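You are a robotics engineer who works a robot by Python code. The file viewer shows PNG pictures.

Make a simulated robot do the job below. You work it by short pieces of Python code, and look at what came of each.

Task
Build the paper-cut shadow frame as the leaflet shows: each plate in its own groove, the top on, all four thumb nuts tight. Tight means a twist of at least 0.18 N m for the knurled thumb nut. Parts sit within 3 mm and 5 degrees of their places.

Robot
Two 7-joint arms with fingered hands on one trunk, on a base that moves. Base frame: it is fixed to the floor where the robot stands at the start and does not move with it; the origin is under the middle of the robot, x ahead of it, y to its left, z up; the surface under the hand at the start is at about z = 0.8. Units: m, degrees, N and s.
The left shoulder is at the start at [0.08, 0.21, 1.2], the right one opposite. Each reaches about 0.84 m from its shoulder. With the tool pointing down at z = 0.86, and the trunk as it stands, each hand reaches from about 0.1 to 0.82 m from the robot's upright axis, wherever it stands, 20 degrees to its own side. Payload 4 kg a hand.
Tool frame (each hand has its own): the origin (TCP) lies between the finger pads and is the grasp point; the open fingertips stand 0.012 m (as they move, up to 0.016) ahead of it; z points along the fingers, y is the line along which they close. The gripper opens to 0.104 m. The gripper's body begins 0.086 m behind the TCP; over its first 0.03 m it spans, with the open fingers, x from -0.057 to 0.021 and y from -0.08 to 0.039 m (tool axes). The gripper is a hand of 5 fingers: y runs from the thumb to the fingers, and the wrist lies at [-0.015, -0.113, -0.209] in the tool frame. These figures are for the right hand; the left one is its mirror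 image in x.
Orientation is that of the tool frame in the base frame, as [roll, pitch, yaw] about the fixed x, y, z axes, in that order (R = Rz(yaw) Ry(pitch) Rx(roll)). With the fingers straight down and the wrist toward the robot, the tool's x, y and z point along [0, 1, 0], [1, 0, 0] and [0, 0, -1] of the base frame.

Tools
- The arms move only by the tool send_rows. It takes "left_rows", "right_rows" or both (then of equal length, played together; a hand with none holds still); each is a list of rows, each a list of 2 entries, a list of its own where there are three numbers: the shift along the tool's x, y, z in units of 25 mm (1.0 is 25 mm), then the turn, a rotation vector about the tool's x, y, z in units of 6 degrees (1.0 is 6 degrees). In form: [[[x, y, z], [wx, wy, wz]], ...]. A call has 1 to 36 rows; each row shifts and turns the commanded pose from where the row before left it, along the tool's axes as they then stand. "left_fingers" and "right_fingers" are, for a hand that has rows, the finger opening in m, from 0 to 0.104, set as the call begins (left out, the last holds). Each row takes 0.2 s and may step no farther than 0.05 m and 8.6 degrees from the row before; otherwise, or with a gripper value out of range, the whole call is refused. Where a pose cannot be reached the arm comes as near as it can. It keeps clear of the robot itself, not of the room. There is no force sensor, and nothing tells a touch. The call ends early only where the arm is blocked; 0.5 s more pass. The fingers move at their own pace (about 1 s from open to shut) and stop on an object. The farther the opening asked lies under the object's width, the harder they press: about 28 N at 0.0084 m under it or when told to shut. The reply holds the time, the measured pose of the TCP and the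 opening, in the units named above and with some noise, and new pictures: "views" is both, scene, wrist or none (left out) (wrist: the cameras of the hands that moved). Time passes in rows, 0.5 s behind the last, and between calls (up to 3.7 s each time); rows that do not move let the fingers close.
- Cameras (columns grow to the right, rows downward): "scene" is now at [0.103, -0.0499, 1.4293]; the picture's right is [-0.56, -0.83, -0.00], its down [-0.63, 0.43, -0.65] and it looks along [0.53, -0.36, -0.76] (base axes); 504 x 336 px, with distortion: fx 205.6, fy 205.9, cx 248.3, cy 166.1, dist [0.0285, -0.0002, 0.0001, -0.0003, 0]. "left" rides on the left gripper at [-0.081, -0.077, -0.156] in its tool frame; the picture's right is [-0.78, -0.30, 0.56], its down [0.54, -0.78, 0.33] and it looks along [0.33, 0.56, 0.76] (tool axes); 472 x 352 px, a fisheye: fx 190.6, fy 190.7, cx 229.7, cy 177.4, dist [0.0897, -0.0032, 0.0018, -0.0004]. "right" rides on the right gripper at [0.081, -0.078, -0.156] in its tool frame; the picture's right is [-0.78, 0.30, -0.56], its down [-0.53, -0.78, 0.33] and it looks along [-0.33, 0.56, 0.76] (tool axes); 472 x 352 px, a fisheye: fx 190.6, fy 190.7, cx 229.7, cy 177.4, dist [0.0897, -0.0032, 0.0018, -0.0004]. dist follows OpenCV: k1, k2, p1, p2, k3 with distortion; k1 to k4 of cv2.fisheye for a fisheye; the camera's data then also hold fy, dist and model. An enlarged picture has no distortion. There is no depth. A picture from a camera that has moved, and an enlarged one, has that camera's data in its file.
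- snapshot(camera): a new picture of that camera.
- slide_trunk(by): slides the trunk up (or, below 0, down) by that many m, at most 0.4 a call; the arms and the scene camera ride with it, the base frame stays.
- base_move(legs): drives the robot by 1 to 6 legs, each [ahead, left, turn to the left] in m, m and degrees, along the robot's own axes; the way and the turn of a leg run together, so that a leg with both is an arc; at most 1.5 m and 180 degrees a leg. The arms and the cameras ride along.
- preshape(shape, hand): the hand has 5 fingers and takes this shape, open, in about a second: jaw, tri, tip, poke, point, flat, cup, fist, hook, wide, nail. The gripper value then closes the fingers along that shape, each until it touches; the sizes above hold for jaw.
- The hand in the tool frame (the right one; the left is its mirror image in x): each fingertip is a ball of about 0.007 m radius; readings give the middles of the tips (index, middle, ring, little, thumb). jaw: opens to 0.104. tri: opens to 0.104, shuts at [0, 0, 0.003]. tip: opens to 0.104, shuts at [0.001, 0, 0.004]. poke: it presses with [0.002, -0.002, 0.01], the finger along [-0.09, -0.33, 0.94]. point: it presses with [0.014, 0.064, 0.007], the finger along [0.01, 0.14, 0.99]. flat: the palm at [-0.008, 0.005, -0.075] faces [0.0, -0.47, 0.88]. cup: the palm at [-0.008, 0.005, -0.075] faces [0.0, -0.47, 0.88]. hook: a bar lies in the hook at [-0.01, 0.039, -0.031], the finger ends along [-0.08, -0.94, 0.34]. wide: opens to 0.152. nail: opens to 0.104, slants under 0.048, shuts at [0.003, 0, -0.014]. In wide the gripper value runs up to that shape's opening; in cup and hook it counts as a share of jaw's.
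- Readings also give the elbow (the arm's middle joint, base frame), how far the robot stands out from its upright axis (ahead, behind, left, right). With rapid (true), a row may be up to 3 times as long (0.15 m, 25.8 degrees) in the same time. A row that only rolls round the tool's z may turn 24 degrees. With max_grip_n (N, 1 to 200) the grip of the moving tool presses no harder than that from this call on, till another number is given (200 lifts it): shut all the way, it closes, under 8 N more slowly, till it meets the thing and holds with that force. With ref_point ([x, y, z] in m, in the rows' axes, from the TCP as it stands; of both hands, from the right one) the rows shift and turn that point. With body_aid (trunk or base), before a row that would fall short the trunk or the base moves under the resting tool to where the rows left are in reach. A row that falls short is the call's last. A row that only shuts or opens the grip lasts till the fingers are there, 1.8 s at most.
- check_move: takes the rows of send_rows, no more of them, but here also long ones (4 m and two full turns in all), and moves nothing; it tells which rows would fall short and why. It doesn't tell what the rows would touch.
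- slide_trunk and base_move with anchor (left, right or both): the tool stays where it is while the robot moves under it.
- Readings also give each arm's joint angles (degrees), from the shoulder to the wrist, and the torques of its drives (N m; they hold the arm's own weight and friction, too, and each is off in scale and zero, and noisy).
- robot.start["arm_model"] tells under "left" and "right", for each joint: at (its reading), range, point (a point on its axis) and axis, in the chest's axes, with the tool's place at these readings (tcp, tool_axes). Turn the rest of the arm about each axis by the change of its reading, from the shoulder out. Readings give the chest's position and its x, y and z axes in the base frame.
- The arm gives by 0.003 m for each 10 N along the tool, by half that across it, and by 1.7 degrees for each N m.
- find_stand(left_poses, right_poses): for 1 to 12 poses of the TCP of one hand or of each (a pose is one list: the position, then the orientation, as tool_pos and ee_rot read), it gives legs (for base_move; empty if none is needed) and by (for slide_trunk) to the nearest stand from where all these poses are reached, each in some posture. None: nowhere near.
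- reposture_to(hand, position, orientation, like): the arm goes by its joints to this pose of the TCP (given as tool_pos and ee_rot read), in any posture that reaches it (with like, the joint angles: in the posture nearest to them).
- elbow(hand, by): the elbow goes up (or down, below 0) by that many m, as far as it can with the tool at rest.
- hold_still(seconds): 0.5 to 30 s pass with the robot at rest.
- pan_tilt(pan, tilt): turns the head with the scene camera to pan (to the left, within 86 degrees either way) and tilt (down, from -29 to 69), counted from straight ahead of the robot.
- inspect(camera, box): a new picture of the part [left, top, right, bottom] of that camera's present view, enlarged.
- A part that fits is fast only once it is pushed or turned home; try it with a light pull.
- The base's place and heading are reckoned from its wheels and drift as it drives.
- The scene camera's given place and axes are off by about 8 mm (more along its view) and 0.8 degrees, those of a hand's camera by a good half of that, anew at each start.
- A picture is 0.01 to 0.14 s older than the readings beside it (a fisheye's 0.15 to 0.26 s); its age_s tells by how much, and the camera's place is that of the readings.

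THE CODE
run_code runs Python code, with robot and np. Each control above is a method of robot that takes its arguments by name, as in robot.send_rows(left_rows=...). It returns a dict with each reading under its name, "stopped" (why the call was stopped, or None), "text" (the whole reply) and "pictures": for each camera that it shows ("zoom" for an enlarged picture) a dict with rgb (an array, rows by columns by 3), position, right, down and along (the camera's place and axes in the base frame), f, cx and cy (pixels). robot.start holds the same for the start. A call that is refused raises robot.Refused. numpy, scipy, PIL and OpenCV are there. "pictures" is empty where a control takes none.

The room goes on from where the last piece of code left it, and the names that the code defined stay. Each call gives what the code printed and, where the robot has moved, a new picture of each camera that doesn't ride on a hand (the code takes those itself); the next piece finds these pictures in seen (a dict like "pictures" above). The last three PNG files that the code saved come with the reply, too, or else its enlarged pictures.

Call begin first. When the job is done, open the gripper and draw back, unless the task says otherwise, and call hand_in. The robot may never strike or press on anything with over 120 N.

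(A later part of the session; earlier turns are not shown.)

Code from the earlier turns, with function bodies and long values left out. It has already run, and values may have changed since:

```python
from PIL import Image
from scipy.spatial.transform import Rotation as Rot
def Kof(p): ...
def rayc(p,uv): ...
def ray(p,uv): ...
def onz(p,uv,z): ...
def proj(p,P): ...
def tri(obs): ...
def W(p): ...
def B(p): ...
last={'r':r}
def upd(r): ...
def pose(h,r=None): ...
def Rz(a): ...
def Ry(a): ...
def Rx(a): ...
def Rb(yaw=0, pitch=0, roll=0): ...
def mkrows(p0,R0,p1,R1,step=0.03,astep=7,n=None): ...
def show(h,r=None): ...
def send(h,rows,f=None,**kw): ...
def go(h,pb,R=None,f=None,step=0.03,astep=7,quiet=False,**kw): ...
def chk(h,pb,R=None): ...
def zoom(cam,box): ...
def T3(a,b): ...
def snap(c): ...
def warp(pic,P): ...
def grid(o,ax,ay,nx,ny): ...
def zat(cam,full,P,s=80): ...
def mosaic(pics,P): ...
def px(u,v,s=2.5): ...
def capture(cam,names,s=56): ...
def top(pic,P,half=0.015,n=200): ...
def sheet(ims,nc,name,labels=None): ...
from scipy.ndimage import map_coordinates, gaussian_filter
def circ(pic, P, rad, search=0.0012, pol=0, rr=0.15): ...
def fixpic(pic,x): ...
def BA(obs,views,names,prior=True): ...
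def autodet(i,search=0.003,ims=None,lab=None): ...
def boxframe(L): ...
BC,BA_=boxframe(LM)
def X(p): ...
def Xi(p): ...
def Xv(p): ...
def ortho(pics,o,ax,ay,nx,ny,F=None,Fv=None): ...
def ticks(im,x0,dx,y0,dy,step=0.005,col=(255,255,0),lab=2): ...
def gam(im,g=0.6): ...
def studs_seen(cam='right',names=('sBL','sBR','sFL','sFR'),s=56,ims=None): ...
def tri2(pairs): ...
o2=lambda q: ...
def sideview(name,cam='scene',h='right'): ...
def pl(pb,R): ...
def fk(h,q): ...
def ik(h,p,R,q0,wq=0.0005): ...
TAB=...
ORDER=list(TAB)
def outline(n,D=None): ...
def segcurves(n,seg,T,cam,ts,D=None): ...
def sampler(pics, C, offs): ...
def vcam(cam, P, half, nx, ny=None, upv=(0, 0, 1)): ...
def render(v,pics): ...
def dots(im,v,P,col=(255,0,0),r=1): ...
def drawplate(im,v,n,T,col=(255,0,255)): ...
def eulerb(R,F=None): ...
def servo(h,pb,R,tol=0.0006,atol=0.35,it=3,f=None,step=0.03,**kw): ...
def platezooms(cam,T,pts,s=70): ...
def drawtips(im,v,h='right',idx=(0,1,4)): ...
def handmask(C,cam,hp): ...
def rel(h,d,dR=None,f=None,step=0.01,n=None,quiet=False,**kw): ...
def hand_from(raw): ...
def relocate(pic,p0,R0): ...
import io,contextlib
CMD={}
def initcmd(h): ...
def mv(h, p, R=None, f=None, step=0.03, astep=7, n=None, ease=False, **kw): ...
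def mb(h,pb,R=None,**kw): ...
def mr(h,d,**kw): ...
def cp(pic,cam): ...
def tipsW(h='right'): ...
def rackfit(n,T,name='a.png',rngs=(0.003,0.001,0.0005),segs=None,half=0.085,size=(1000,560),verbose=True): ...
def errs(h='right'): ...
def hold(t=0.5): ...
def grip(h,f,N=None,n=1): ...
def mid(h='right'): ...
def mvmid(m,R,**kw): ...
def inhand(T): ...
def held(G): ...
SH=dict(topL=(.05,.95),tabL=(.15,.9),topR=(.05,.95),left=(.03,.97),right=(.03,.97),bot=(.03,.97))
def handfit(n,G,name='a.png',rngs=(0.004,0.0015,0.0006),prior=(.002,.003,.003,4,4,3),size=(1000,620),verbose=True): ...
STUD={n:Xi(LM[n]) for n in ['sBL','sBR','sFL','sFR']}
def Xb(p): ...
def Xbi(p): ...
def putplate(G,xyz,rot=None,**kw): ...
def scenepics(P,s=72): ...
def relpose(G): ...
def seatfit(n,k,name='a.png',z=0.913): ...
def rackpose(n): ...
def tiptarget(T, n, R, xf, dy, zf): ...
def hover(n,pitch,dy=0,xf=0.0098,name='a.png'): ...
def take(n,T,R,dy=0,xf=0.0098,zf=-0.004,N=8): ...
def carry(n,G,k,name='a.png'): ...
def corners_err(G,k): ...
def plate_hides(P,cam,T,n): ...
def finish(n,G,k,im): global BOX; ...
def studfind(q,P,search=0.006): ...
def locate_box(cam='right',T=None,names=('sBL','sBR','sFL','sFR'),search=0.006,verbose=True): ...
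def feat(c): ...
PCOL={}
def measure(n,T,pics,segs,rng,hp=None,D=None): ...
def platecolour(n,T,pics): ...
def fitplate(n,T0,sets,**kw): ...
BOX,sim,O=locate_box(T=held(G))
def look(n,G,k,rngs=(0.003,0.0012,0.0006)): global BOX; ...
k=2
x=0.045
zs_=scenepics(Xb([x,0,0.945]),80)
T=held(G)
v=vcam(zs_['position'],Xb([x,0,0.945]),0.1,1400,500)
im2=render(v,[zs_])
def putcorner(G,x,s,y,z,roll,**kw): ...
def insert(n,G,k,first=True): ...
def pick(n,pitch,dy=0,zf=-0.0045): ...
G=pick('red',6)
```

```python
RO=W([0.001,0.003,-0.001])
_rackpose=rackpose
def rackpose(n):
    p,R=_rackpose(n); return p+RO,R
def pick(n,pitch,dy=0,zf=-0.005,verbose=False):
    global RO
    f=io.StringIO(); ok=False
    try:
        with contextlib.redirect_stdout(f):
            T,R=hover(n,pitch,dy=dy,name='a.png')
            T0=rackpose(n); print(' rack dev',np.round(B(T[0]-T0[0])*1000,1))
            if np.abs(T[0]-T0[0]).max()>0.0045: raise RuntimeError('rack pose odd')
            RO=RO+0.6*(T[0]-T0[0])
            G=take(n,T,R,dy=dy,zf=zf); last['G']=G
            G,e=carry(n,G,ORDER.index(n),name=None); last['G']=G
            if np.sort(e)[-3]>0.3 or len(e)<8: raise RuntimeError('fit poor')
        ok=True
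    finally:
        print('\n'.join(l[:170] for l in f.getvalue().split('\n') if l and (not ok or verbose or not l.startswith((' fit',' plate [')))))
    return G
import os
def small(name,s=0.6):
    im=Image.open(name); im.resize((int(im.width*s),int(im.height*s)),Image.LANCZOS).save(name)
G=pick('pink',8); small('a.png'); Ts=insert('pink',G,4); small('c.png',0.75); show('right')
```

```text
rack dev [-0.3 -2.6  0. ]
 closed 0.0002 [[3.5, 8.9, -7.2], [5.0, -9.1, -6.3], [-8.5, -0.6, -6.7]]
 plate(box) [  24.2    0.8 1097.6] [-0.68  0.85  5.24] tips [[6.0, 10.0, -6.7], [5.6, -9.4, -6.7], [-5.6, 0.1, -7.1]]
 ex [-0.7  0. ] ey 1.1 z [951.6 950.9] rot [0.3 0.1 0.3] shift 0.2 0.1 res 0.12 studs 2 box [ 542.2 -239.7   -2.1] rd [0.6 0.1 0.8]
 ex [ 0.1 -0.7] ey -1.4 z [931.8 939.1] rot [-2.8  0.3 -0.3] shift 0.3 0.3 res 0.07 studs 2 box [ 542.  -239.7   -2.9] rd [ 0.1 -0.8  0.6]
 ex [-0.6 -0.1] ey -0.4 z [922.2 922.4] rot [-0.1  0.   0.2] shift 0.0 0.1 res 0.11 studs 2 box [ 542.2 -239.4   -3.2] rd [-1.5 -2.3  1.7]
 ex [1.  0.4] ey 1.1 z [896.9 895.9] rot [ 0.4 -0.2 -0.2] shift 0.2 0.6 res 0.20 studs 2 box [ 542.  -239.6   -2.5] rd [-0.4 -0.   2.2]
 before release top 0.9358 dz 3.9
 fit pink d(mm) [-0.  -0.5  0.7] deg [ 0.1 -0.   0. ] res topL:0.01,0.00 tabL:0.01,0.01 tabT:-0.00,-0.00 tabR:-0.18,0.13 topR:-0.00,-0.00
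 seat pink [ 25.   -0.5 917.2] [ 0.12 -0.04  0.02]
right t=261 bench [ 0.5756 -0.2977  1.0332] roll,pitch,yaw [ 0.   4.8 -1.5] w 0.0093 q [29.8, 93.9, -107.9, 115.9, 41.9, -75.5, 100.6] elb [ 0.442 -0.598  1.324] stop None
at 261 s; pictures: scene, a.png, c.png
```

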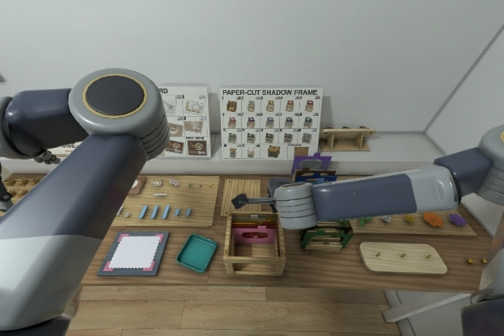

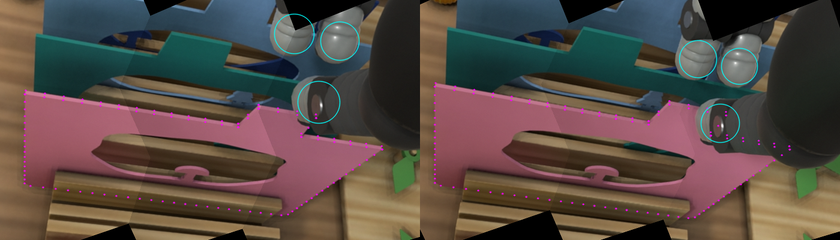

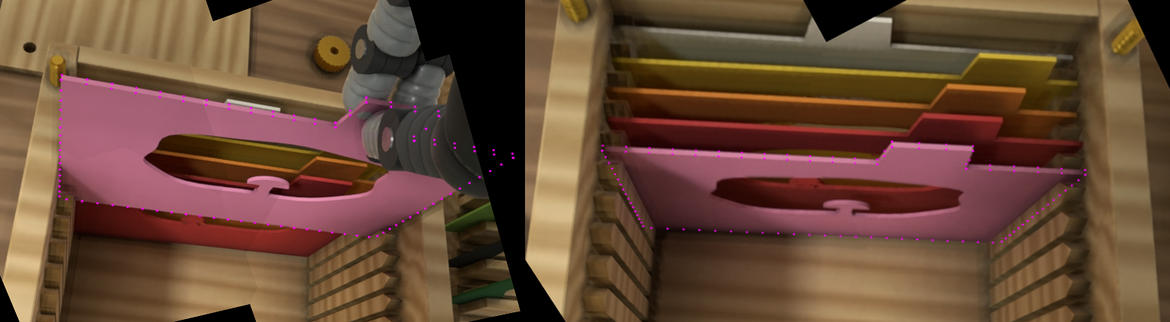

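```python
T,R=hover('purple',6,xf=0.0105); print(np.round(B(T[0]-rackpose('purple')[0])*1000,1)); show('right')
```

```text
fit purple d(mm) [ 0.7 -0.  -0.6] deg [ 0.1 -0.5  0.2] res topL:-0.01,-0.03 tabL:0.08,0.08 tabT:0.04,0.03 tabR:0.23,-0.09 left:-0.01,-0.00 right:0.01,-0.00
 plate [ 0.8585 -0.4831  0.9616] [ 0.12 -0.46 -0.96] tips in plate frame [[10.4, 9.0, 35.6], [9.9, -8.4, 35.5], [-12.6, 0.2, 34.6]]
 fit purple d(mm) [-0.4  0.3  0.2] deg [-0.  0. -0.] res topL:0.00,-0.00 tabL:0.00,0.00 tabT:0.00,0.00 left:0.00,-0.00 right:-0.00,-0.00
 plate [ 0.8581 -0.4828  0.9618] [ 0.12 -0.45 -0.97] tips in plate frame [[11.2, 8.6, 17.9], [10.7, -8.8, 17.8], [-11.8, -0.2, 16.9]]
[ 0.3  0.3 -0.4]
right t=267 bench [ 0.8554 -0.4979  1.0037] roll,pitch,yaw [-0.1  5.4 -1.5] w 0.0093 q [30.4, 85.1, -105.3, 44.3, 79.6, -35.5, 26.1] elb [ 0.442 -0.597  1.277] stop None
at 267 s; pictures: scene, a.png
```

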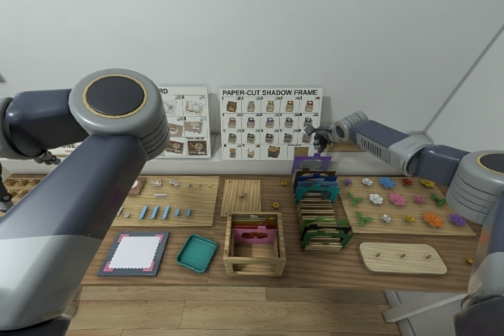

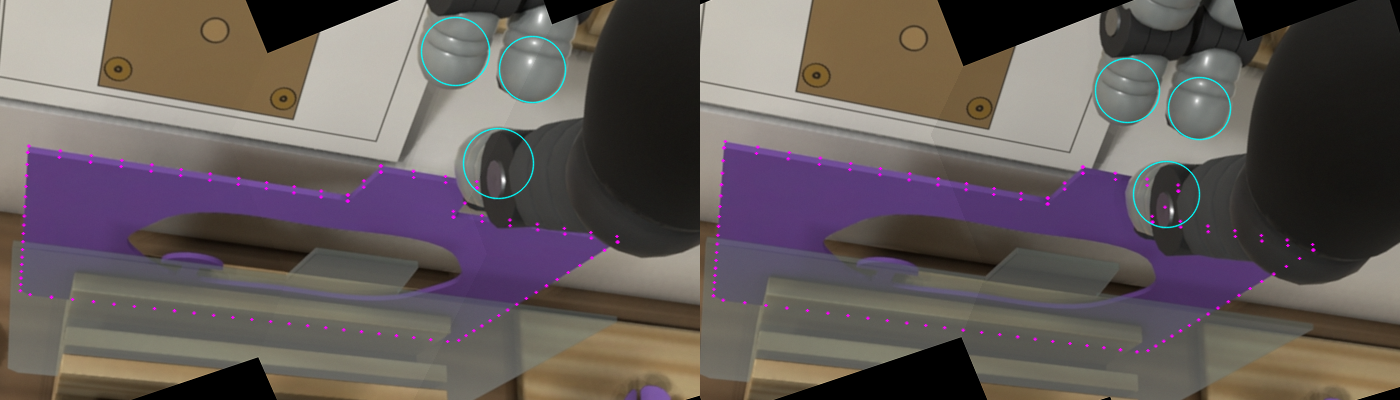

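```python
G=take('purple',T,R,xf=0.0108,zf=-0.005); last['G']=G
G,e=carry('purple',G,5,name=None); last['G']=G
assert np.sort(e)[-3]<0.3
Ts=insert('purple',G,5); small('c.png',0.75); show('right')
```

```text
closed 0.0001 [[5.1, 9.1, -5.3], [5.0, -9.6, -4.3], [-7.3, 0.4, -4.0]]
 fit purple d(mm) [-0.7 -0.3  0.6] deg [-0.9  0.3  0.7] res topL:0.00,-0.00 tabL:0.00,0.00 left:-0.00,-0.00 right:-0.00,-0.00 bot:0.00,-0.00
 plate(box) [  14.8    1.5 1099.3] [-0.82  0.28  0.89] tips [[6.4, 9.2, -6.1], [6.1, -9.5, -5.3], [-6.6, -0.7, -6.4]]
 ex [-3.5  0.2] ey 3.3 z [955.5 952.2] rot [1.2 0.3 1.4] shift 0.4 1.6 res 0.08 studs 2 box [ 542.5 -239.6   -3. ] rd [ 0.2 -0.1  2.2]
 ex [-0.6 -1.2] ey -2.6 z [929.5 937. ] rot [-2.9  0.  -0.2] shift 0.2 0.1 res 0.00 studs 2 box [ 543.1 -238.9   -1.9] rd [-1.5 -0.9  0.3]
 ex [ 3.9 -1.3] ey 0.8 z [922.7 922.9] rot [-0.1 -0.3 -2. ] shift 0.6 2.2 res 0.48 studs 2 box [ 542.8 -239.6   -2.3] rd [-0.7  0.7  2.1]
 ex [0.4 0.2] ey 0.9 z [920.9 919.6] rot [ 0.5  0.1 -0.1] shift 0.2 0.5 res 0.07 studs 2 box [ 542.4 -239.8   -2.4] rd [-0.3 -0.5  1.2]
 ex [ 0.5 -0.3] ey -1.0 z [896.1 897.3] rot [-0.5  0.5 -0.3] shift 0.5 0.8 res 0.04 studs 2 box [ 541.2 -239.9   -2.5] rd [ 0.9 -0.4  2.3]
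 before release top 0.9357 dz -0.8
 fit purple d(mm) [-0.  -0.8  0.8] deg [ 0.3 -0.1 -0. ] res topL:-0.01,-0.00 tabL:-0.00,0.00 tabT:0.02,0.02 tabR:-0.32,0.16 topR:-0.00,0.00
 seat purple [ 15.   -0.8 917.3] [ 0.35 -0.09 -0.05]
right t=299 bench [ 0.565  -0.2968  1.0361] roll,pitch,yaw [ 0.   4.8 -1.6] w 0.0058 q [27.5, 100.4, -112.6, 118.0, 44.2, -72.1, 107.3] elb [ 0.444 -0.584  1.361] stop None
at 299 s; pictures: scene, c.png
```

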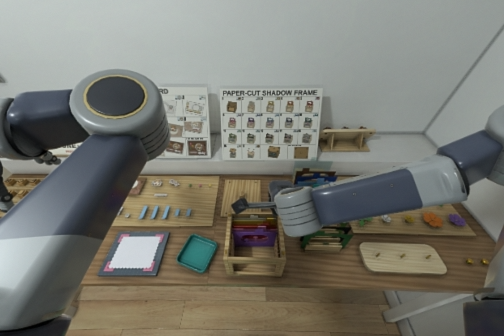

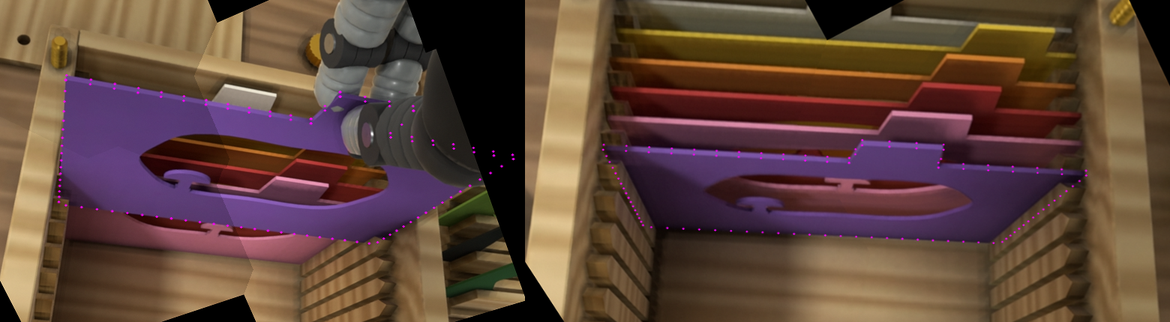

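```python
r=upd(robot.elbow(hand='right',by=-0.12)); show('right'); errs()
grip('right',0.014,n=2)
G=pick('lblue',17,dy=-0.002,zf=-0.004); small('a.png'); Ts=insert('lblue',G,6); small('c.png',0.75); show('right')
```

```text
right t=300 bench [ 0.5653 -0.2977  1.0365] roll,pitch,yaw [ 0.   4.8 -1.6] w 0.0058 q [33.5, 79.3, -98.8, 118.1, 34.3, -86.3, 89.7] elb [ 0.428 -0.609  1.248] stop None
   tool-cmd [ 0.3 -2.2  4. ] cam-cmd [-0.4 -2.   3.8]
 rack dev [-0.4 -2.2  0.1]
 closed 0.0002 [[5.1, 5.7, -5.8], [4.4, -11.2, -6.1], [-6.2, -1.4, -7.9]]
 plate(box) [   4.5    4.  1098.4] [2.31 1.27 3.35] tips [[5.5, 5.1, -7.9], [6.2, -12.0, -7.6], [-5.3, -2.7, -8.6]]
 ex [ 0.4 -1.9] ey -2.3 z [951.9 953.5] rot [-0.6 -0.1 -0.8] shift 0.1 1.2 res 0.00 studs 3 box [ 546.3 -233.6   -4.2] rd [ 0.1 -2.   4.1]
 ex [ 0.1 -0.4] ey 0.4 z [931.3 937.9] rot [-2.5  0.3 -0.2] shift 2.0 0.6 res 0.27 studs 3 box [ 542.9 -239.5   -2.4] rd [-0.2 -1.1  1.2]
 ex [0.5 0.9] ey -0.0 z [919.6 920.4] rot [-0.3 -0.5  0.2] shift 2.0 0.6 res 0.17 studs 3 box [ 543.  -239.9   -2.3] rd [-0.3 -1.2  1.3]
 ex [ 0.5 -0.2] ey -0.3 z [896.7 896.3] rot [ 0.1  0.6 -0.2] shift 0.3 0.7 res 0.13 studs 3 box [ 541.1 -239.2   -2.2] rd [ 0.5 -0.6  2.5]
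 before release top 0.9374 dz -0.7
 fit lblue d(mm) [-0.1  0.1 -0.4] deg [-0.2  0.   0.1] res topL:0.03,0.01 tabL:-0.07,-0.08 tabT:0.01,0.00 tabR:-0.20,0.04 topR:0.00,-0.01
 seat lblue [  4.9   0.1 916.1] [-0.19  0.01  0.15]
right t=338 bench [ 0.5533 -0.295   1.0349] roll,pitch,yaw [ 0.2  4.8 -1.7] w 0.0079 q [28.6, 95.6, -110.7, 119.9, 40.9, -76.6, 106.5] elb [ 0.441 -0.586  1.339] stop None
at 338 s; pictures: scene, a.png, c.png
```

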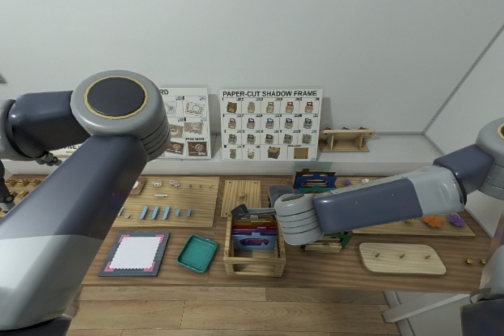

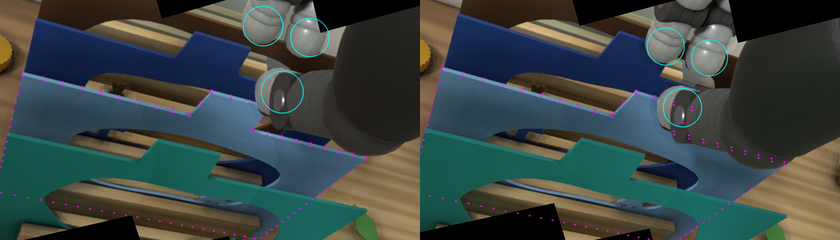

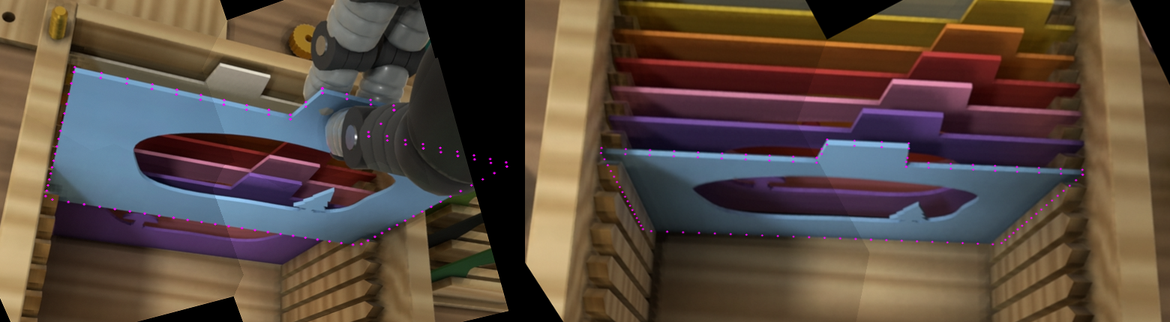

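```python
show('left'); initcmd('left')
mb('left',[0.45,0.33,1.15],Rb(0,15)); upd(robot.elbow(hand='left',by=-0.2)); show('left')
def look(n,G,k,rngs=(0.003,0.0012,0.0006)):
    global BOX
    with contextlib.redirect_stdout(io.StringIO()):
        G2,e,im,zs=handfit(n,G,rngs=rngs,name=None,size=(700,430),verbose=False)
    Bx,sim,O=locate_box(T=held(G2),verbose=False)
    if len(O)>=2: BOX=Bx
    ex,ey,ez=corners_err(G2,k); sh=np.linalg.norm(G2[0]-G[0])*1000; an=np.degrees(Rot.from_matrix(G[1].T@G2[1]).magnitude())
    pm,_=pose('right')
    print(' ex',np.round(ex,1),'ey %.1f'%ey,'z',np.round(ez,1),'rot',np.round(eulerb(held(G2)[1],BOX[1]),1),'shift %.1f %.1f'%(sh,an),'res %.2f'%e.max(),'studs',len(O),'box',np.round(B(Xb([0,0,.9524]))*1000,1))
    if len(O)<2 or np.sort(e)[-3]>0.3 or len(e)<8:
        Image.fromarray(im).save('a.png'); Image.fromarray(sim).save('b.png'); raise RuntimeError('check')
    last['G']=G2
    return G2,ex,ey,ez,sh,an,im
grip('right',0.014,n=2)
G=pick('navy',8); small('a.png')
G,ex,ey,ez,sh,an,im=look('navy',G,7); Image.fromarray(im).save('b.png')
```

```text
left t=338 bench [0.52   0.2032 1.2183] roll,pitch,yaw [ 0.1 -0.1  0.1] w 0.1037 q [-8.9, 107.7, 75.4, 104.8, -73.5, -103.0, -92.5] elb [ 0.473 -0.072  1.389] stop None
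left t=341 bench [0.4493 0.3289 1.1511] roll,pitch,yaw [ 0.1 14.8 -0.3] w 0.1037 q [26.3, 95.4, 90.8, 97.9, -49.1, -115.4, -114.2] elb [0.47  0.105 1.334] stop None
 rack dev [-1.1  0.   2.1]
 closed 0.0004 [[4.0, 7.7, -4.9], [4.4, -8.9, -5.0], [-8.3, -0.5, -5.0]]
 plate(box) [  -4.9    1.6 1095.5] [-0.44  1.34 -0.64] tips [[6.1, 8.0, -3.2], [6.3, -9.1, -2.6], [-5.7, -0.2, -3.0]]
 ex [-2.8 -5. ] ey 1.3 z [992.5 993.6] rot [-0.4  1.4 -0.9] shift 0.1 0.1 res 0.32 studs 3 box [ 542.5 -241.4  949.8]
at 359 s; pictures: scene, a.png, b.png
```

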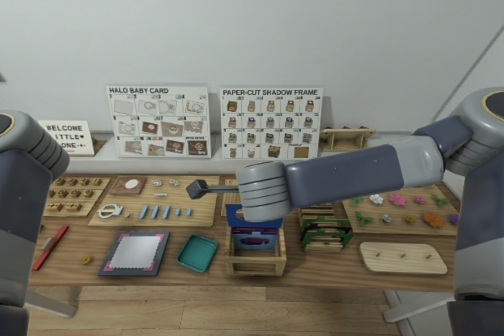

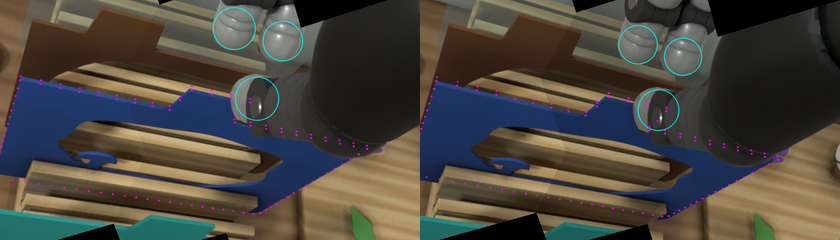

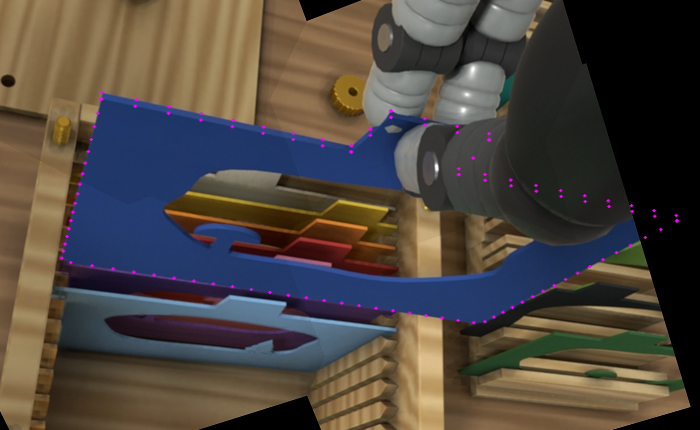

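```python
Ts=insert('navy',G,7); small('c.png',0.75); show('right')
```

```text
ex [-1.2  1. ] ey -3.2 z [951.8 954.7] rot [-1.1  0.4  0.9] shift 0.4 1.4 res 0.21 studs 3 box [ 541.8 -240.3  948.9]
 ex [ 0.6 -0. ] ey 1.9 z [938.1 930.3] rot [ 3.   0.  -0.2] shift 0.5 0.2 res 0.13 studs 3 box [ 541.6 -240.3  948.7]
 ex [-1.2 -0.7] ey -0.8 z [922.  922.1] rot [-0.   0.1  0.2] shift 0.1 0.1 res 0.22 studs 3 box [ 542.5 -239.3  948.8]
 ex [0.7 0.2] ey 0.1 z [896.6 896.3] rot [ 0.1  0.3 -0.2] shift 0.1 0.4 res 0.19 studs 3 box [ 541.5 -239.3  949.4]
 before release top 0.9323 dz 2.7
 fit navy d(mm) [-0.   0.8  0.8] deg [-0.2  0.1  0.1] res topL:0.01,0.04 tabL:0.07,-0.47 tabT:-0.02,-0.01 tabR:-0.18,0.07 topR:-0.02,0.01
 seat navy [ -5.    0.8 917.3] [-0.2   0.09  0.05]
right t=378 bench [ 0.544  -0.295   1.0326] roll,pitch,yaw [-0.   5.1 -1.3] w 0.0086 q [28.4, 93.6, -111.4, 121.0, 38.8, -78.3, 107.2] elb [ 0.446 -0.592  1.332] stop None
at 378 s; pictures: scene, c.png
```

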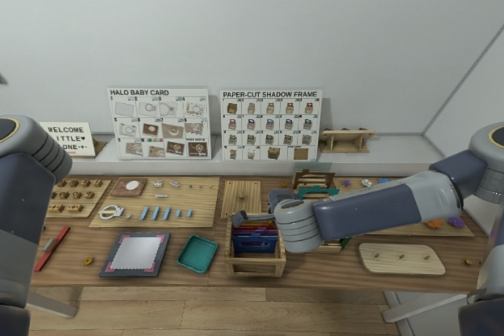

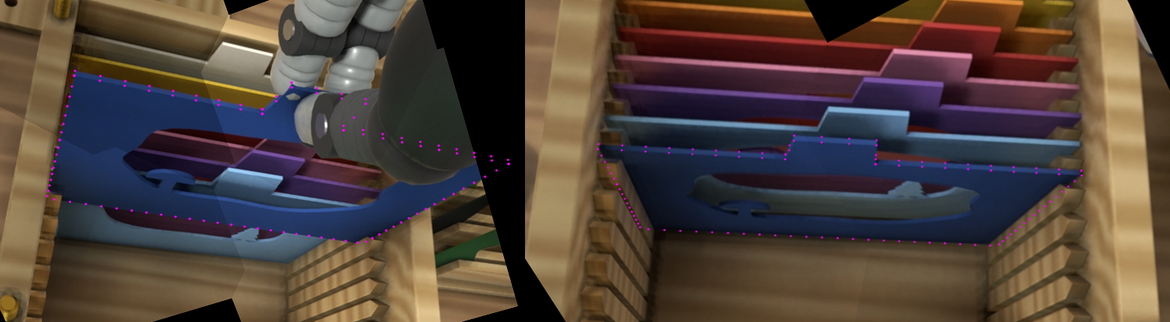

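```python
_handmask=handmask
def handmask(C,cam,hp):
    ok=_handmask(C,cam,hp)
    a=Xbi(C); c=Xbi(cam)
    inside=(np.abs(a[:,0])<0.075)&(np.abs(a[:,1])<0.08)&(a[:,2]<0.9356)
    q=c+(a-c)*((c[2]-0.9356)/(c[2]-a[:,2]))[:,None]
    hid=inside&((q[:,0]<-0.0692)|(np.abs(q[:,1])>0.0757)|((a[:,2]<0.914)&(np.abs(a[:,1])>0.07)))
    return ok&~hid
grip('right',0.014,n=2)
G=pick('teal',6,zf=-0.0065); small('a.png'); Ts=insert('teal',G,8); small('c.png',0.75); show('right')
```

```text
rack dev [ 0.6 -1.  -1.9]
 closed 0.0 [[6.4, 9.1, -6.2], [5.0, -7.9, -6.2], [-6.6, 0.5, -7.5]]
 plate(box) [ -13.3    0.8 1100. ] [ 0.09  0.22 -1.97] tips [[5.0, 9.1, -7.7], [7.0, -8.7, -7.7], [-5.7, 0.3, -8.2]]
 ex [-0.8  1.1] ey 0.5 z [954.4 952.8] rot [0.6 0.3 0.7] shift 0.1 1.2 res 0.08 studs 3 box [ 542.  -239.6  950.2]
 ex [1.3 2.2] ey 1.2 z [938.  931.6] rot [ 2.4 -0.5  0.4] shift 0.6 0.7 res 0.29 studs 3 box [ 541.4 -240.1  949.4]
 ex [-0.  0.] ey -0.0 z [922.8 922.6] rot [ 0. -0.  0.] shift 0.4 0.2 res 0.29 studs 3 box [ 541.2 -240.   949.1]
 ex [-0.1  0.2] ey -0.2 z [896.1 895.8] rot [ 0.1 -0.   0.1] shift 0.7 0.1 res 0.15 studs 3 box [ 541.5 -239.8  949.5]
 before release top 0.9363 dz 3.6
 fit teal d(mm) [-0.3 -0.8 -0.8] deg [ 0.2 -0.1 -0.1] res topL:-0.06,0.09 tabL:-0.28,-0.29 tabT:0.09,0.08 tabR:-0.42,-0.43 topR:0.01,-0.00
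 seat teal [-15.3  -0.8 915.7] [ 0.18 -0.13 -0.06]
right t=416 bench [ 0.5345 -0.2965  1.0352] roll,pitch,yaw [ 0.3  5.  -1.4] w 0.0058 q [28.4, 96.5, -111.0, 123.5, 40.8, -78.5, 109.3] elb [ 0.445 -0.587  1.339] stop None
at 416 s; pictures: scene, a.png, c.png
```

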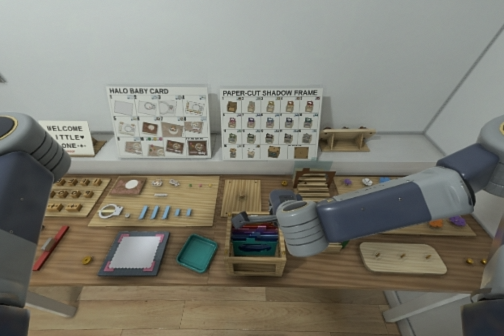

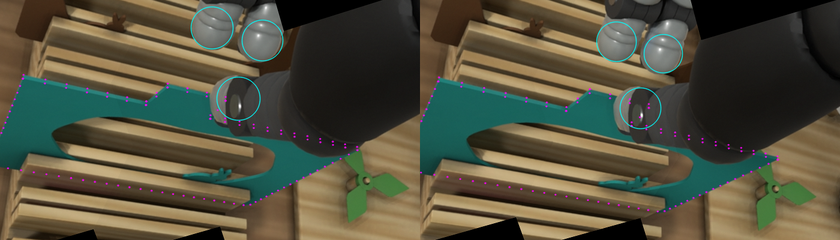

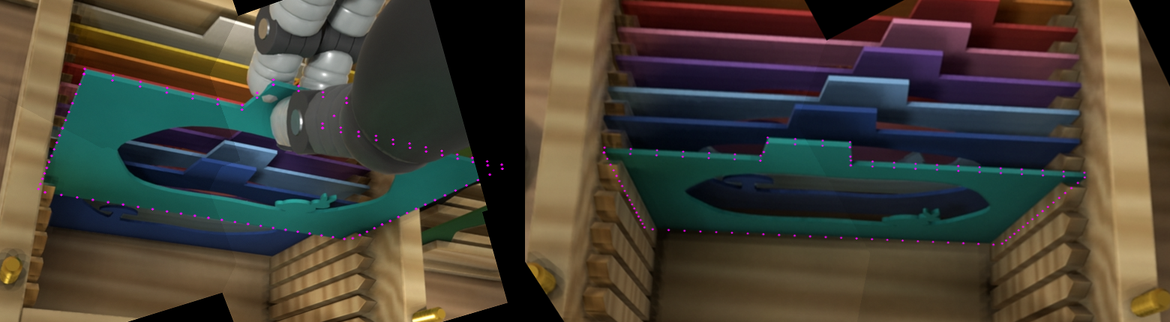

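```python
grip('right',0.014,n=2)
G=pick('lgreen',6,zf=-0.0065); small('a.png'); Ts=insert('lgreen',G,9); small('c.png',0.75); show('right')
```

```text
rack dev [0.9 0.1 0.3]
 closed 0.0 [[4.3, 8.7, -7.5], [5.3, -9.2, -7.1], [-8.0, 0.5, -6.4]]
 plate(box) [ -25.1    1.6 1097. ] [ 1.34  1.25 -0.55] tips [[6.0, 9.9, -8.7], [7.3, -8.0, -7.8], [-6.2, 1.6, -7.4]]
!! off [-0.1 -2.   5.9] 0.3 None
 ex [-0.7 -1. ] ey -1.2 z [954.1 954.2] rot [-0.   0.2 -0.1] shift 0.1 0.1 res 0.81 studs 3 box [ 542.4 -237.8  946.8]
 ex [0.4 0.4] ey 3.5 z [939.1 930.4] rot [ 3.3  0.3 -0. ] shift 2.5 0.5 res 0.58 studs 3 box [ 541.2 -239.2  948.9]
 ex [0.3 3. ] ey 1.7 z [921.4 920.6] rot [ 0.3 -1.   1. ] shift 0.8 1.4 res 0.64 studs 3 box [ 541.7 -240.5  949.4]
Traceback (most recent call last):
  File "code59", line 3, in <module>
    G=pick('lgreen',6,zf=-0.0065); small('a.png'); Ts=insert('lgreen',G,9); small('c.png',0.75); show('right')
                                                      ~~~~~~^^^^^^^^^^^^^^
  File "code50", line 17, in insert
    G,ex,ey,ez,sh,an,im=look(n,G,k)
                        ~~~~^^^^^^^
  File "code56", line 14, in look
    Image.fromarray(im).save('a.png'); Image.fromarray(sim).save('b.png'); raise RuntimeError('check')
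                                                                           ^^^^^^^^^^^^^^^^^^^^^^^^^^^
RuntimeError: check
at 442 s; pictures: scene, a.png, b.png
```

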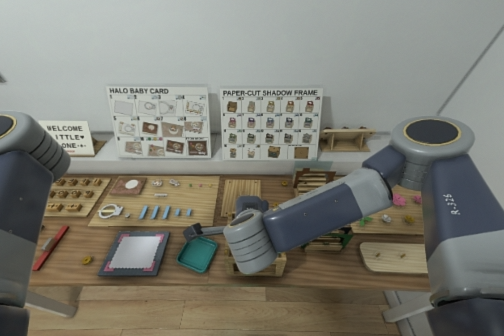

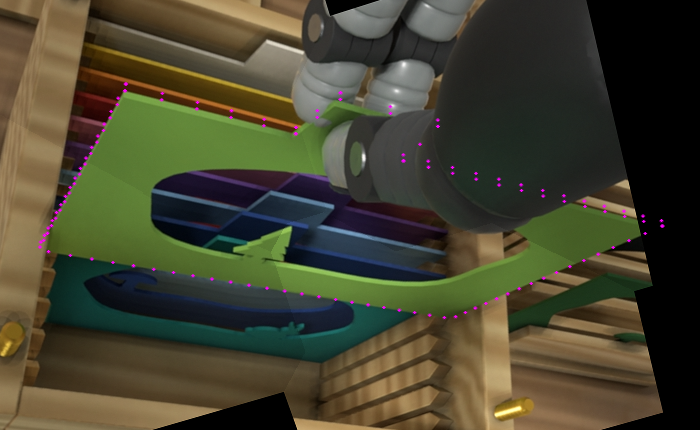

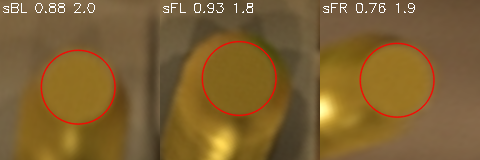

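```python
def measure(n,T,pics,segs,rng,hp=None,D=None):
    cam=np.array(pics[0]['position']); M=[]; ds=0.00008; K=int(rng/ds)+12; ss=np.arange(-K,K+1)*ds
    f0=PCOL.get(n) if n!='clear' else None
    for seg,(t0,t1) in segs.items():
        ts=np.linspace(t0,t1,40); cur,e=segcurves(n,seg,T,cam,ts,D); cur=cur[::-1]   # silhouette first
        G=0;ok=np.ones(len(ts),bool); ab=np.array(outline(n)[seg]); dd=ab[1]-ab[0]; no=T[1]@np.array([0,dd[1],-dd[0]])
        for ic,c in enumerate(cur):
            C=T[0]+c@T[1].T; d=C-cam; d/=np.linalg.norm(d,axis=1)[:,None]; nn=np.cross(e,d); nn/=np.linalg.norm(nn,axis=1)[:,None]
            if ic==0:
                ref=(C-(T[0]+cur[1]@T[1].T))[len(C)//2] if len(cur)==2 else no
            if nn[len(nn)//2]@ref<0: nn=-nn
            raw,v=sampler(pics,C,nn[:,None]*ss[None,:,None]); ok&=v&handmask(C,cam,hp)
            col=np.sqrt(np.maximum(raw,0)+8)*16
            g=np.sqrt(np.linalg.norm(gaussian_filter(col,(0.7,2.2,0),order=(0,1,0)),axis=2))
            if f0 is not None:
                df=feat(gaussian_filter(raw,(0,2,0)))-f0
                if len(cur)==2: df[...,2]*=0.6
                L=np.exp(-0.5*np.sum(df**2,-1)/2); Li,Lo=np.roll(L,7,1),np.roll(L,-7,1)
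                g=g*(0.15+Li)*(1.15-0.8*Lo) if ic==0 else 0.35*g*Li*Lo
            elif ic==1: g=0.7*g
            G=G+g
            if ic==0: C0,n0,c0=C,nn,c
        if ok.sum()<6: continue
        G=G[ok]; tt=ts[ok]; tt=(tt-tt[0])/(tt[-1]-tt[0]); Ls=np.linalg.norm(C0[ok][0]-C0[ok][-1])
        k=K-12; sl=min(2*k,int(Ls*0.1/ds)+1); cand=np.arange(-k,k+1,1.); best=(-1,0,0)
        for dsl in np.linspace(-sl,sl,min(121,2*sl+1)):
            idx=np.clip(cand[:,None]+dsl*(tt-.5)[None]+K,0,2*K-1); i0=idx.astype(int); f=idx-i0; rr=np.arange(len(tt))[None]
            sc=(G[rr,i0]*(1-f)+G[rr,i0+1]*f).mean(1); j=sc.argmax()
            if sc[j]>best[0]: best=(sc[j],cand[j],dsl)
        for j,s in [(0,best[1]-best[2]/2),(-1,best[1]+best[2]/2)]:
            M.append(dict(seg=seg,loc=c0[ok][j],n=n0[ok][j],q=C0[ok][j]+n0[ok][j]*s*ds,w=min(1,np.sqrt(Ls/0.05)),sc=best[0],cam=cam,e=e))
    return M
def handfit(n,G,name='a.png',rngs=(0.004,0.0015,0.0006),prior=(.002,.003,.003,4,4,3),size=(1000,620),verbose=True):
    T=held(G); full,zs=platezooms('right',T,[(0.06,-0.01),(0.055,-0.085),(-0.05,-0.085),(TAB[n]*0.5,0),(-0.06,-0.015)],76)
    p0,R0=CMD['right']
    T2,e=fitplate(n,T,[(zs,SH)],rngs=rngs,prior=prior,hp=(p0,R0,0.006),verbose=verbose)
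    print(' plate(box)',np.round(Xi(T2[0])*1000,1),eulerb(T2[1],Rz(BA_)),'tips',np.round(((tipsW()[[0,1,4]]-T2[0])@T2[1]-[0,TAB[n],0.018])*1000,1).tolist())
    v=vcam(full['position'],T[0]+T[1]@[0,0.005,-0.035],0.095,size[0],size[1],W([1,0,0])); im=render(v,zs); drawplate(im,v,n,T2)
    if name: Image.fromarray(im).save(name)
    return inhand(T2),e,im,zs
G,e,im,zs=handfit('lgreen',last['G']); G,ex,ey,ez,sh,an,im=look('lgreen',G,9); show('right')
```

```text
fit lgreen d(mm) [ 0.9 -0.6 -3.5] deg [ 0.2 -1.3  1.1] res topL:-0.02,-0.01 tabL:-0.03,0.14 left:0.05,-0.05 right:-0.00,0.05 bot:-0.04,0.00
 plate(box) [ -23.7    1.4 1020. ] [ 0.05 -1.24  1.34] tips [[6.1, 11.2, -6.9], [6.7, -7.4, -6.9], [-6.6, 1.8, -7.5]]
 ex [1.2 3.9] ey 1.1 z [918.6 918.1] rot [ 0.2 -1.4  1. ] shift 0.4 0.0 res 0.08 studs 3 box [ 541.7 -240.3  949.4]
right t=442 bench [ 0.517  -0.2147  1.037 ] roll,pitch,yaw [-0.3  5.9 -0.5] w 0.0 q [9.8, 91.1, -106.5, 116.4, 43.1, -90.7, 113.2] elb [ 0.486 -0.5    1.31 ] stop None
at 442 s; pictures: a.png
```

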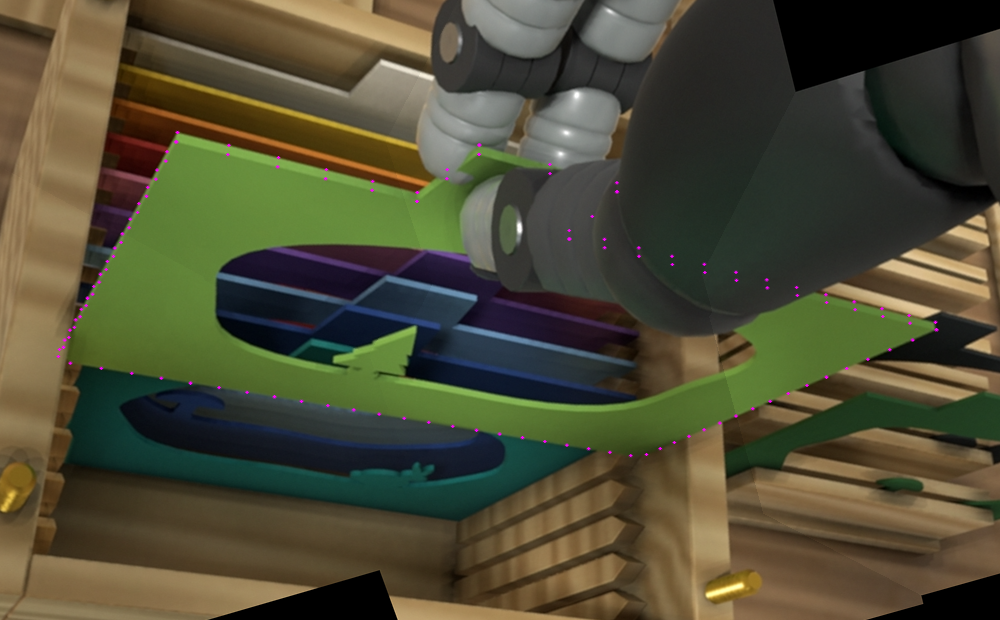

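```python
def insert2(n,G,k):
    x=0.065-0.01*k
    putplate(G,[x,0,0.921+0.105],step=0.003); hold()
    for att in range(4):
        G,ex,ey,ez,sh,an,im=look(n,G,k)
        if an>3 or ez.max()>926: Image.fromarray(im).save('a.png'); raise RuntimeError('caught')
        putplate(G,[x,0,0.920+0.105],step=0.003)
        if np.abs(ex).max()<2.0: break
        hold()
    else: raise RuntimeError('no convergence')
    putplate(G,[x,0,0.897+0.105],step=0.004); hold()
    G,ex,ey,ez,sh,an,im=look(n,G,k)
    if an>2.5 or ez.max()>901 or np.abs(ex).max()>2.0: Image.fromarray(im).save('a.png'); raise RuntimeError('groove')
    return finish(n,G,k,im)
def insert(n,G,k,first=True):
    x=0.065-0.01*k; s=1 if TAB[n]<=0 else -1
    if first:
        for att in range(3):
            putplate(G,[x,0,0.952+0.105-0.003*att],step=0.015); hold(); G,ex,ey,ez,sh,an,im=look(n,G,k)
            if abs(ey)<2.5 and np.abs(ex).max()<3: break
    putcorner(G,x,s,s*0.073,0.942,-3*s,step=0.005,astep=1.5)
    putcorner(G,x,s,s*0.073,0.9305,-3*s,step=0.003); hold()
    G,ex,ey,ez,sh,an,im=look(n,G,k)
    if an>2.0 or ez[0 if s>0 else 1]>932.6: Image.fromarray(im).save('a.png'); raise RuntimeError('corner')
    putcorner(G,x,s,s*0.0757,0.9302,-3*s,step=0.002)
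    putcorner(G,x,s,s*0.0755,0.928,0,astep=0.75)
    return insert2(n,G,k)
Ts=insert2('lgreen',G,9); small('c.png',0.75); show('right')
```

```text
ex [1.9 2.4] ey 0.3 z [920.7 920.6] rot [ 0.  -0.4  0.2] shift 0.7 0.7 res 0.10 studs 3 box [ 541.  -240.4  949.3]
 ex [-2.5 -1.5] ey -0.3 z [920.  919.8] rot [0.1 0.9 0.4] shift 0.2 0.9 res 0.12 studs 3 box [ 541.4 -239.7  949.7]
 ex [ 0.2 -0.2] ey 0.6 z [920.3 920.1] rot [ 0.   0.1 -0.2] shift 0.3 0.1 res 0.16 studs 3 box [ 541.1 -240.1  949.7]
 ex [-0.7 -0.3] ey 0.2 z [896.9 896.7] rot [ 0.1 -0.5  0.1] shift 0.3 0.6 res 0.19 studs 3 box [ 542.7 -240.2  949.9]
 before release top 0.9364 dz 0.3
 fit lgreen d(mm) [-0.1  0.5 -0.4] deg [-0.3  0.1  0.2] res topL:-0.00,0.00 tabL:-0.01,-0.25 tabT:0.00,0.01 tabR:-0.27,0.05 topR:0.09,-0.05
 seat lgreen [-25.1   0.5 916.1] [-0.26  0.05  0.17]
right t=456 bench [ 0.5261 -0.294   1.0345] roll,pitch,yaw [ 0.1  5.  -1.6] w 0.0079 q [27.5, 94.9, -110.8, 124.4, 40.1, -81.1, 110.0] elb [ 0.447 -0.584  1.333] stop None
at 456 s; pictures: scene, c.png
```

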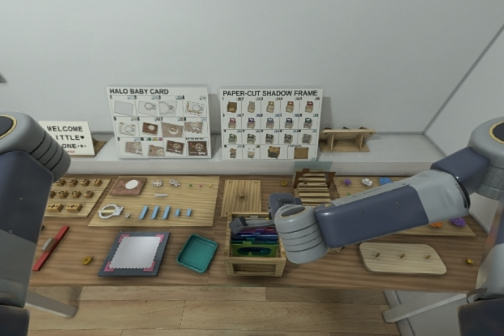

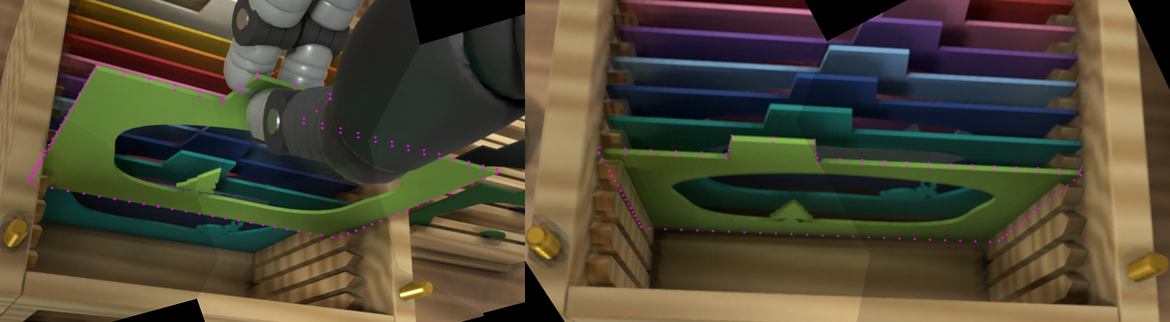

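```python
chk('right',[0.486,-0.19,1.115],Rb(-1.5,5)); chk('right',[0.486,-0.19,0.95],Rb(-1.5,5)); chk('right',[0.55,-0.447,0.93],Rb(-1.5,20))
grip('right',0.014,n=2)
T,R=hover('dgreen',20,dy=-0.001); print(np.round(B(T[0]-rackpose('dgreen')[0])*1000,1)); show('right')
```

```text
every row is in reach
right fingertips at the last pose, as now bent (base frame): [[0.383, -0.367, 1.113], [0.375, -0.383, 1.113], [0.348, -0.388, 1.17], [0.341, -0.397, 1.177], [0.359, -0.366, 1.112]]
every row is in reach
right fingertips at the last pose, as now bent (base frame): [[0.383, -0.367, 0.948], [0.375, -0.383, 0.948], [0.348, -0.388, 1.005], [0.341, -0.397, 1.012], [0.359, -0.366, 0.947]]
every row is in reach
right fingertips at the last pose, as now bent (base frame): [[0.339, -0.628, 0.931], [0.331, -0.645, 0.931], [0.291, -0.643, 0.98], [0.283, -0.651, 0.986], [0.316, -0.627, 0.924]]
 fit dgreen d(mm) [-0.1 -1.1 -2.5] deg [0.1 0.1 0.1] res topL:-0.04,0.11 tabL:0.31,0.14 tabT:-0.09,-0.09 tabR:0.19,0.17 topR:0.02,-0.00 left:0.00,-0.01 right:-0.05,0.04
 plate [ 0.5522 -0.4797  0.9081] [ 0.07  0.14 -1.05] tips in plate frame [[7.3, 8.3, 35.3], [7.5, -9.0, 35.8], [-14.6, 0.2, 29.2]]
 fit dgreen d(mm) [-0.1  1.   0.4] deg [0.1 0.  0.1] res topL:-0.07,0.08 tabL:0.22,-0.10 tabT:0.00,0.00 topR:-0.09,0.06 left:-0.01,-0.02 right:0.01,0.00
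 plate [ 0.5521 -0.4787  0.9084] [ 0.14  0.15 -0.95] tips in plate frame [[9.8, 6.1, 17.4], [10.0, -11.2, 17.8], [-12.1, -1.9, 11.2]]
[-0.2 -0.1 -2.1]
right t=462 bench [ 0.5506 -0.4489  0.9477] roll,pitch,yaw [ 0.3 19.8 -1.3] w 0.0062 q [66.6, 80.5, -138.3, 121.0, -16.9, -58.8, 111.9] elb [ 0.299 -0.71   1.262] stop None
at 462 s; pictures: scene, a.png
```

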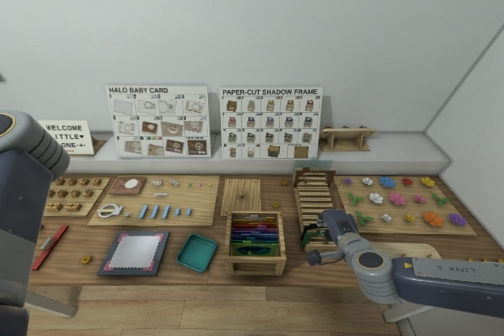

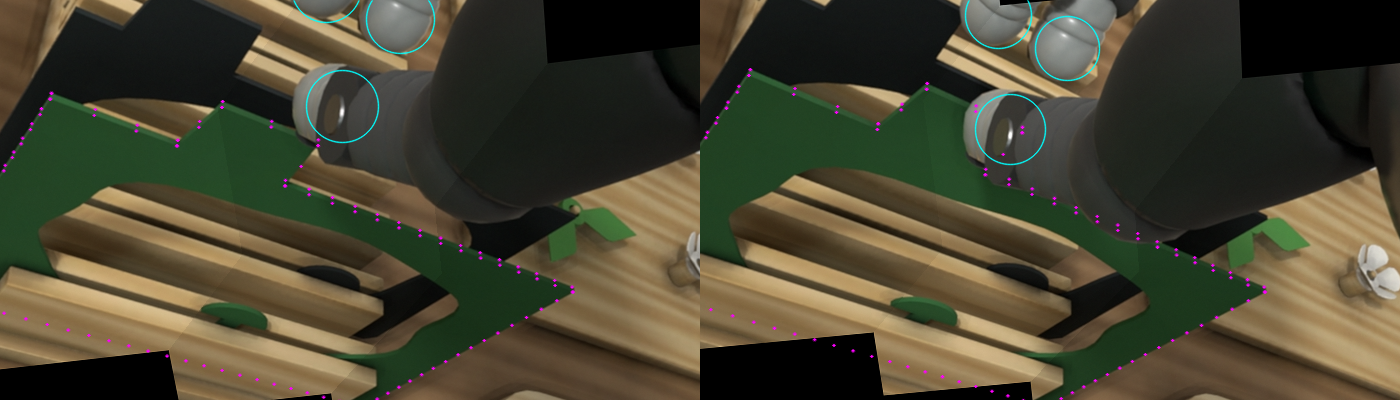

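```python
for i,n in enumerate(ORDER[1:13]): TAB[n]=-0.05+i*0.009
T,_=rackfit('dgreen',T,name=None,rngs=(0.0015,0.0006))
G=take('dgreen',T,R,dy=0,zf=-0.004); last['G']=G
G,e=carry('dgreen',G,10,name='b.png'); last['G']=G; small('b.png')
assert np.sort(e)[-3]<0.3
Ts=insert('dgreen',G,10); small('c.png',0.75); show('right')
```

```text
fit dgreen d(mm) [ 0.7 -0.2 -0.8] deg [-0.5 -0.1 -0.5] res topL:-0.01,0.15 tabL:-0.11,-0.35 tabT:-0.11,-0.11 topR:-0.01,-0.01 left:0.04,0.06 right:-0.10,0.07
 plate [ 0.5529 -0.4789  0.9076] [-0.37  0.08 -1.43] tips in plate frame [[8.8, 6.9, 18.5], [9.2, -10.4, 18.8], [-13.1, -1.2, 12.4]]
 closed 0.0002 [[5.5, 8.3, -4.9], [5.7, -10.0, -5.5], [-7.0, -0.3, -8.6]]
 fit dgreen d(mm) [1.5 0.9 0.7] deg [2.  1.1 2.4] res topL:0.02,0.02 tabL:-0.47,-0.46 left:-0.04,0.19 right:-0.02,-0.02 bot:0.03,-0.02
 plate(box) [ -33.3    0.3 1098.5] [2.02 1.09 2.68] tips [[5.4, 8.9, -8.5], [5.4, -9.6, -6.8], [-6.8, -0.4, -8.9]]
 ex [-0.1 -0.3] ey -1.1 z [953.5 953. ] rot [ 0.2 -0.1 -0.1] shift 0.1 0.1 res 0.33 studs 3 box [ 541.3 -240.1  948.7]
 ex [-0.1 -2. ] ey 1.3 z [938.3 930.6] rot [ 3.   0.1 -0.7] shift 0.5 0.7 res 0.42 studs 3 box [ 542.3 -239.4  948.3]
 ex [2.2 4.3] ey -0.2 z [919.9 919.9] rot [ 0.  -1.3  0.8] shift 0.7 1.4 res 0.38 studs 3 box [ 542.  -239.3  949.2]
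 ex [ 0.7 -0.8] ey 0.9 z [920.  919.6] rot [ 0.2  0.2 -0.6] shift 0.7 0.5 res 0.31 studs 3 box [ 541.4 -239.5  950. ]
 ex [-0.3 -0.1] ey 0.5 z [897.2 896.8] rot [0.2 0.1 0. ] shift 0.1 0.2 res 0.41 studs 3 box [ 541.6 -239.7  950.1]
 before release top 0.9381 dz -1.2
 fit dgreen d(mm) [-0.   0.9  2.3] deg [0.1 0.  0. ] res topL:0.11,-0.12 tabL:-0.09,-0.09 tabT:0.02,0.02 tabR:-0.23,0.08 topR:0.00,0.01
 seat dgreen [-35.    0.9 918.8] [0.06 0.   0.04]
right t=494 bench [ 0.5166 -0.2977  1.0342] roll,pitch,yaw [-0.1  5.  -1.4] w 0.0065 q [26.4, 98.0, -113.0, 126.4, 40.8, -80.2, 113.8] elb [ 0.448 -0.576  1.35 ] stop None
at 494 s; pictures: scene, b.png, c.png
```

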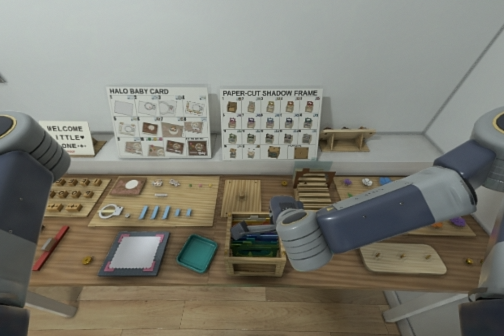

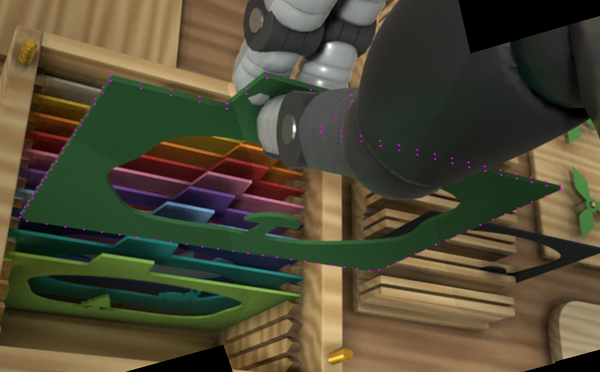

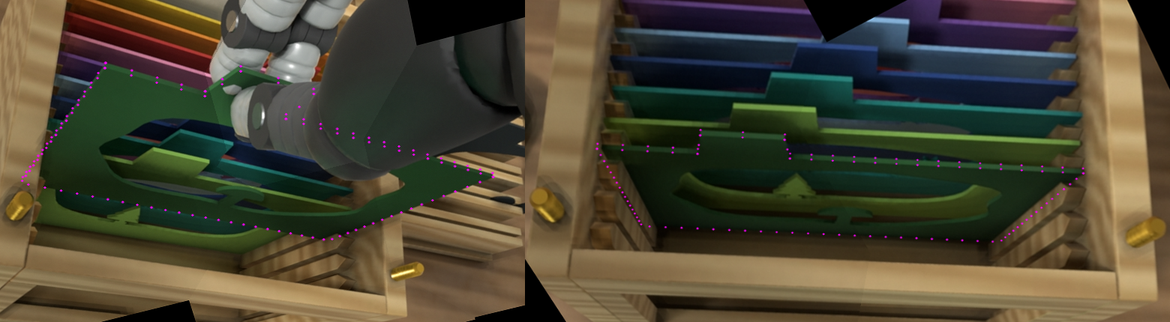

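```python
for i,n in enumerate(ORDER[1:13]): TAB[n]=-0.0497+i*0.00903
RO=RO+W([0,0,-0.001])
grip('right',0.014,n=2)
G=pick('brown',6,zf=-0.007); small('a.png'); Ts=insert('brown',G,11); small('c.png',0.75); show('right')
```

```text
rack dev [0.3 2.5 0.5]
 closed 0.0 [[5.4, 8.9, -7.2], [6.0, -9.1, -7.3], [-6.9, -0.1, -7.7]]
 plate(box) [ -44.     2.5 1096.8] [ 0.71 -0.02  0.8 ] tips [[5.1, 9.5, -6.3], [6.7, -7.4, -6.8], [-5.7, -0.6, -6.8]]
 ex [-1.7 -1.5] ey 1.2 z [952.2 951.9] rot [0.1 0.1 0.1] shift 0.1 0.2 res 0.10 studs 3 box [ 542.2 -238.7  950.6]
 ex [1. 6.] ey 5.0 z [939.8 929.3] rot [ 4.  -0.8  1.8] shift 1.8 2.1 res 0.03 studs 3 box [ 541.  -239.6  949.4]
Traceback (most recent call last):
  File "code64", line 5, in <module>
    G=pick('brown',6,zf=-0.007); small('a.png'); Ts=insert('brown',G,11); small('c.png',0.75); show('right')
                                                    ~~~~~~^^^^^^^^^^^^^^
  File "code61", line 25, in insert
    if an>2.0 or ez[0 if s>0 else 1]>932.6: Image.fromarray(im).save('a.png'); raise RuntimeError('corner')
                                                                               ^^^^^^^^^^^^^^^^^^^^^^^^^^^^
RuntimeError: corner
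at 517 s; pictures: scene, a.png
```

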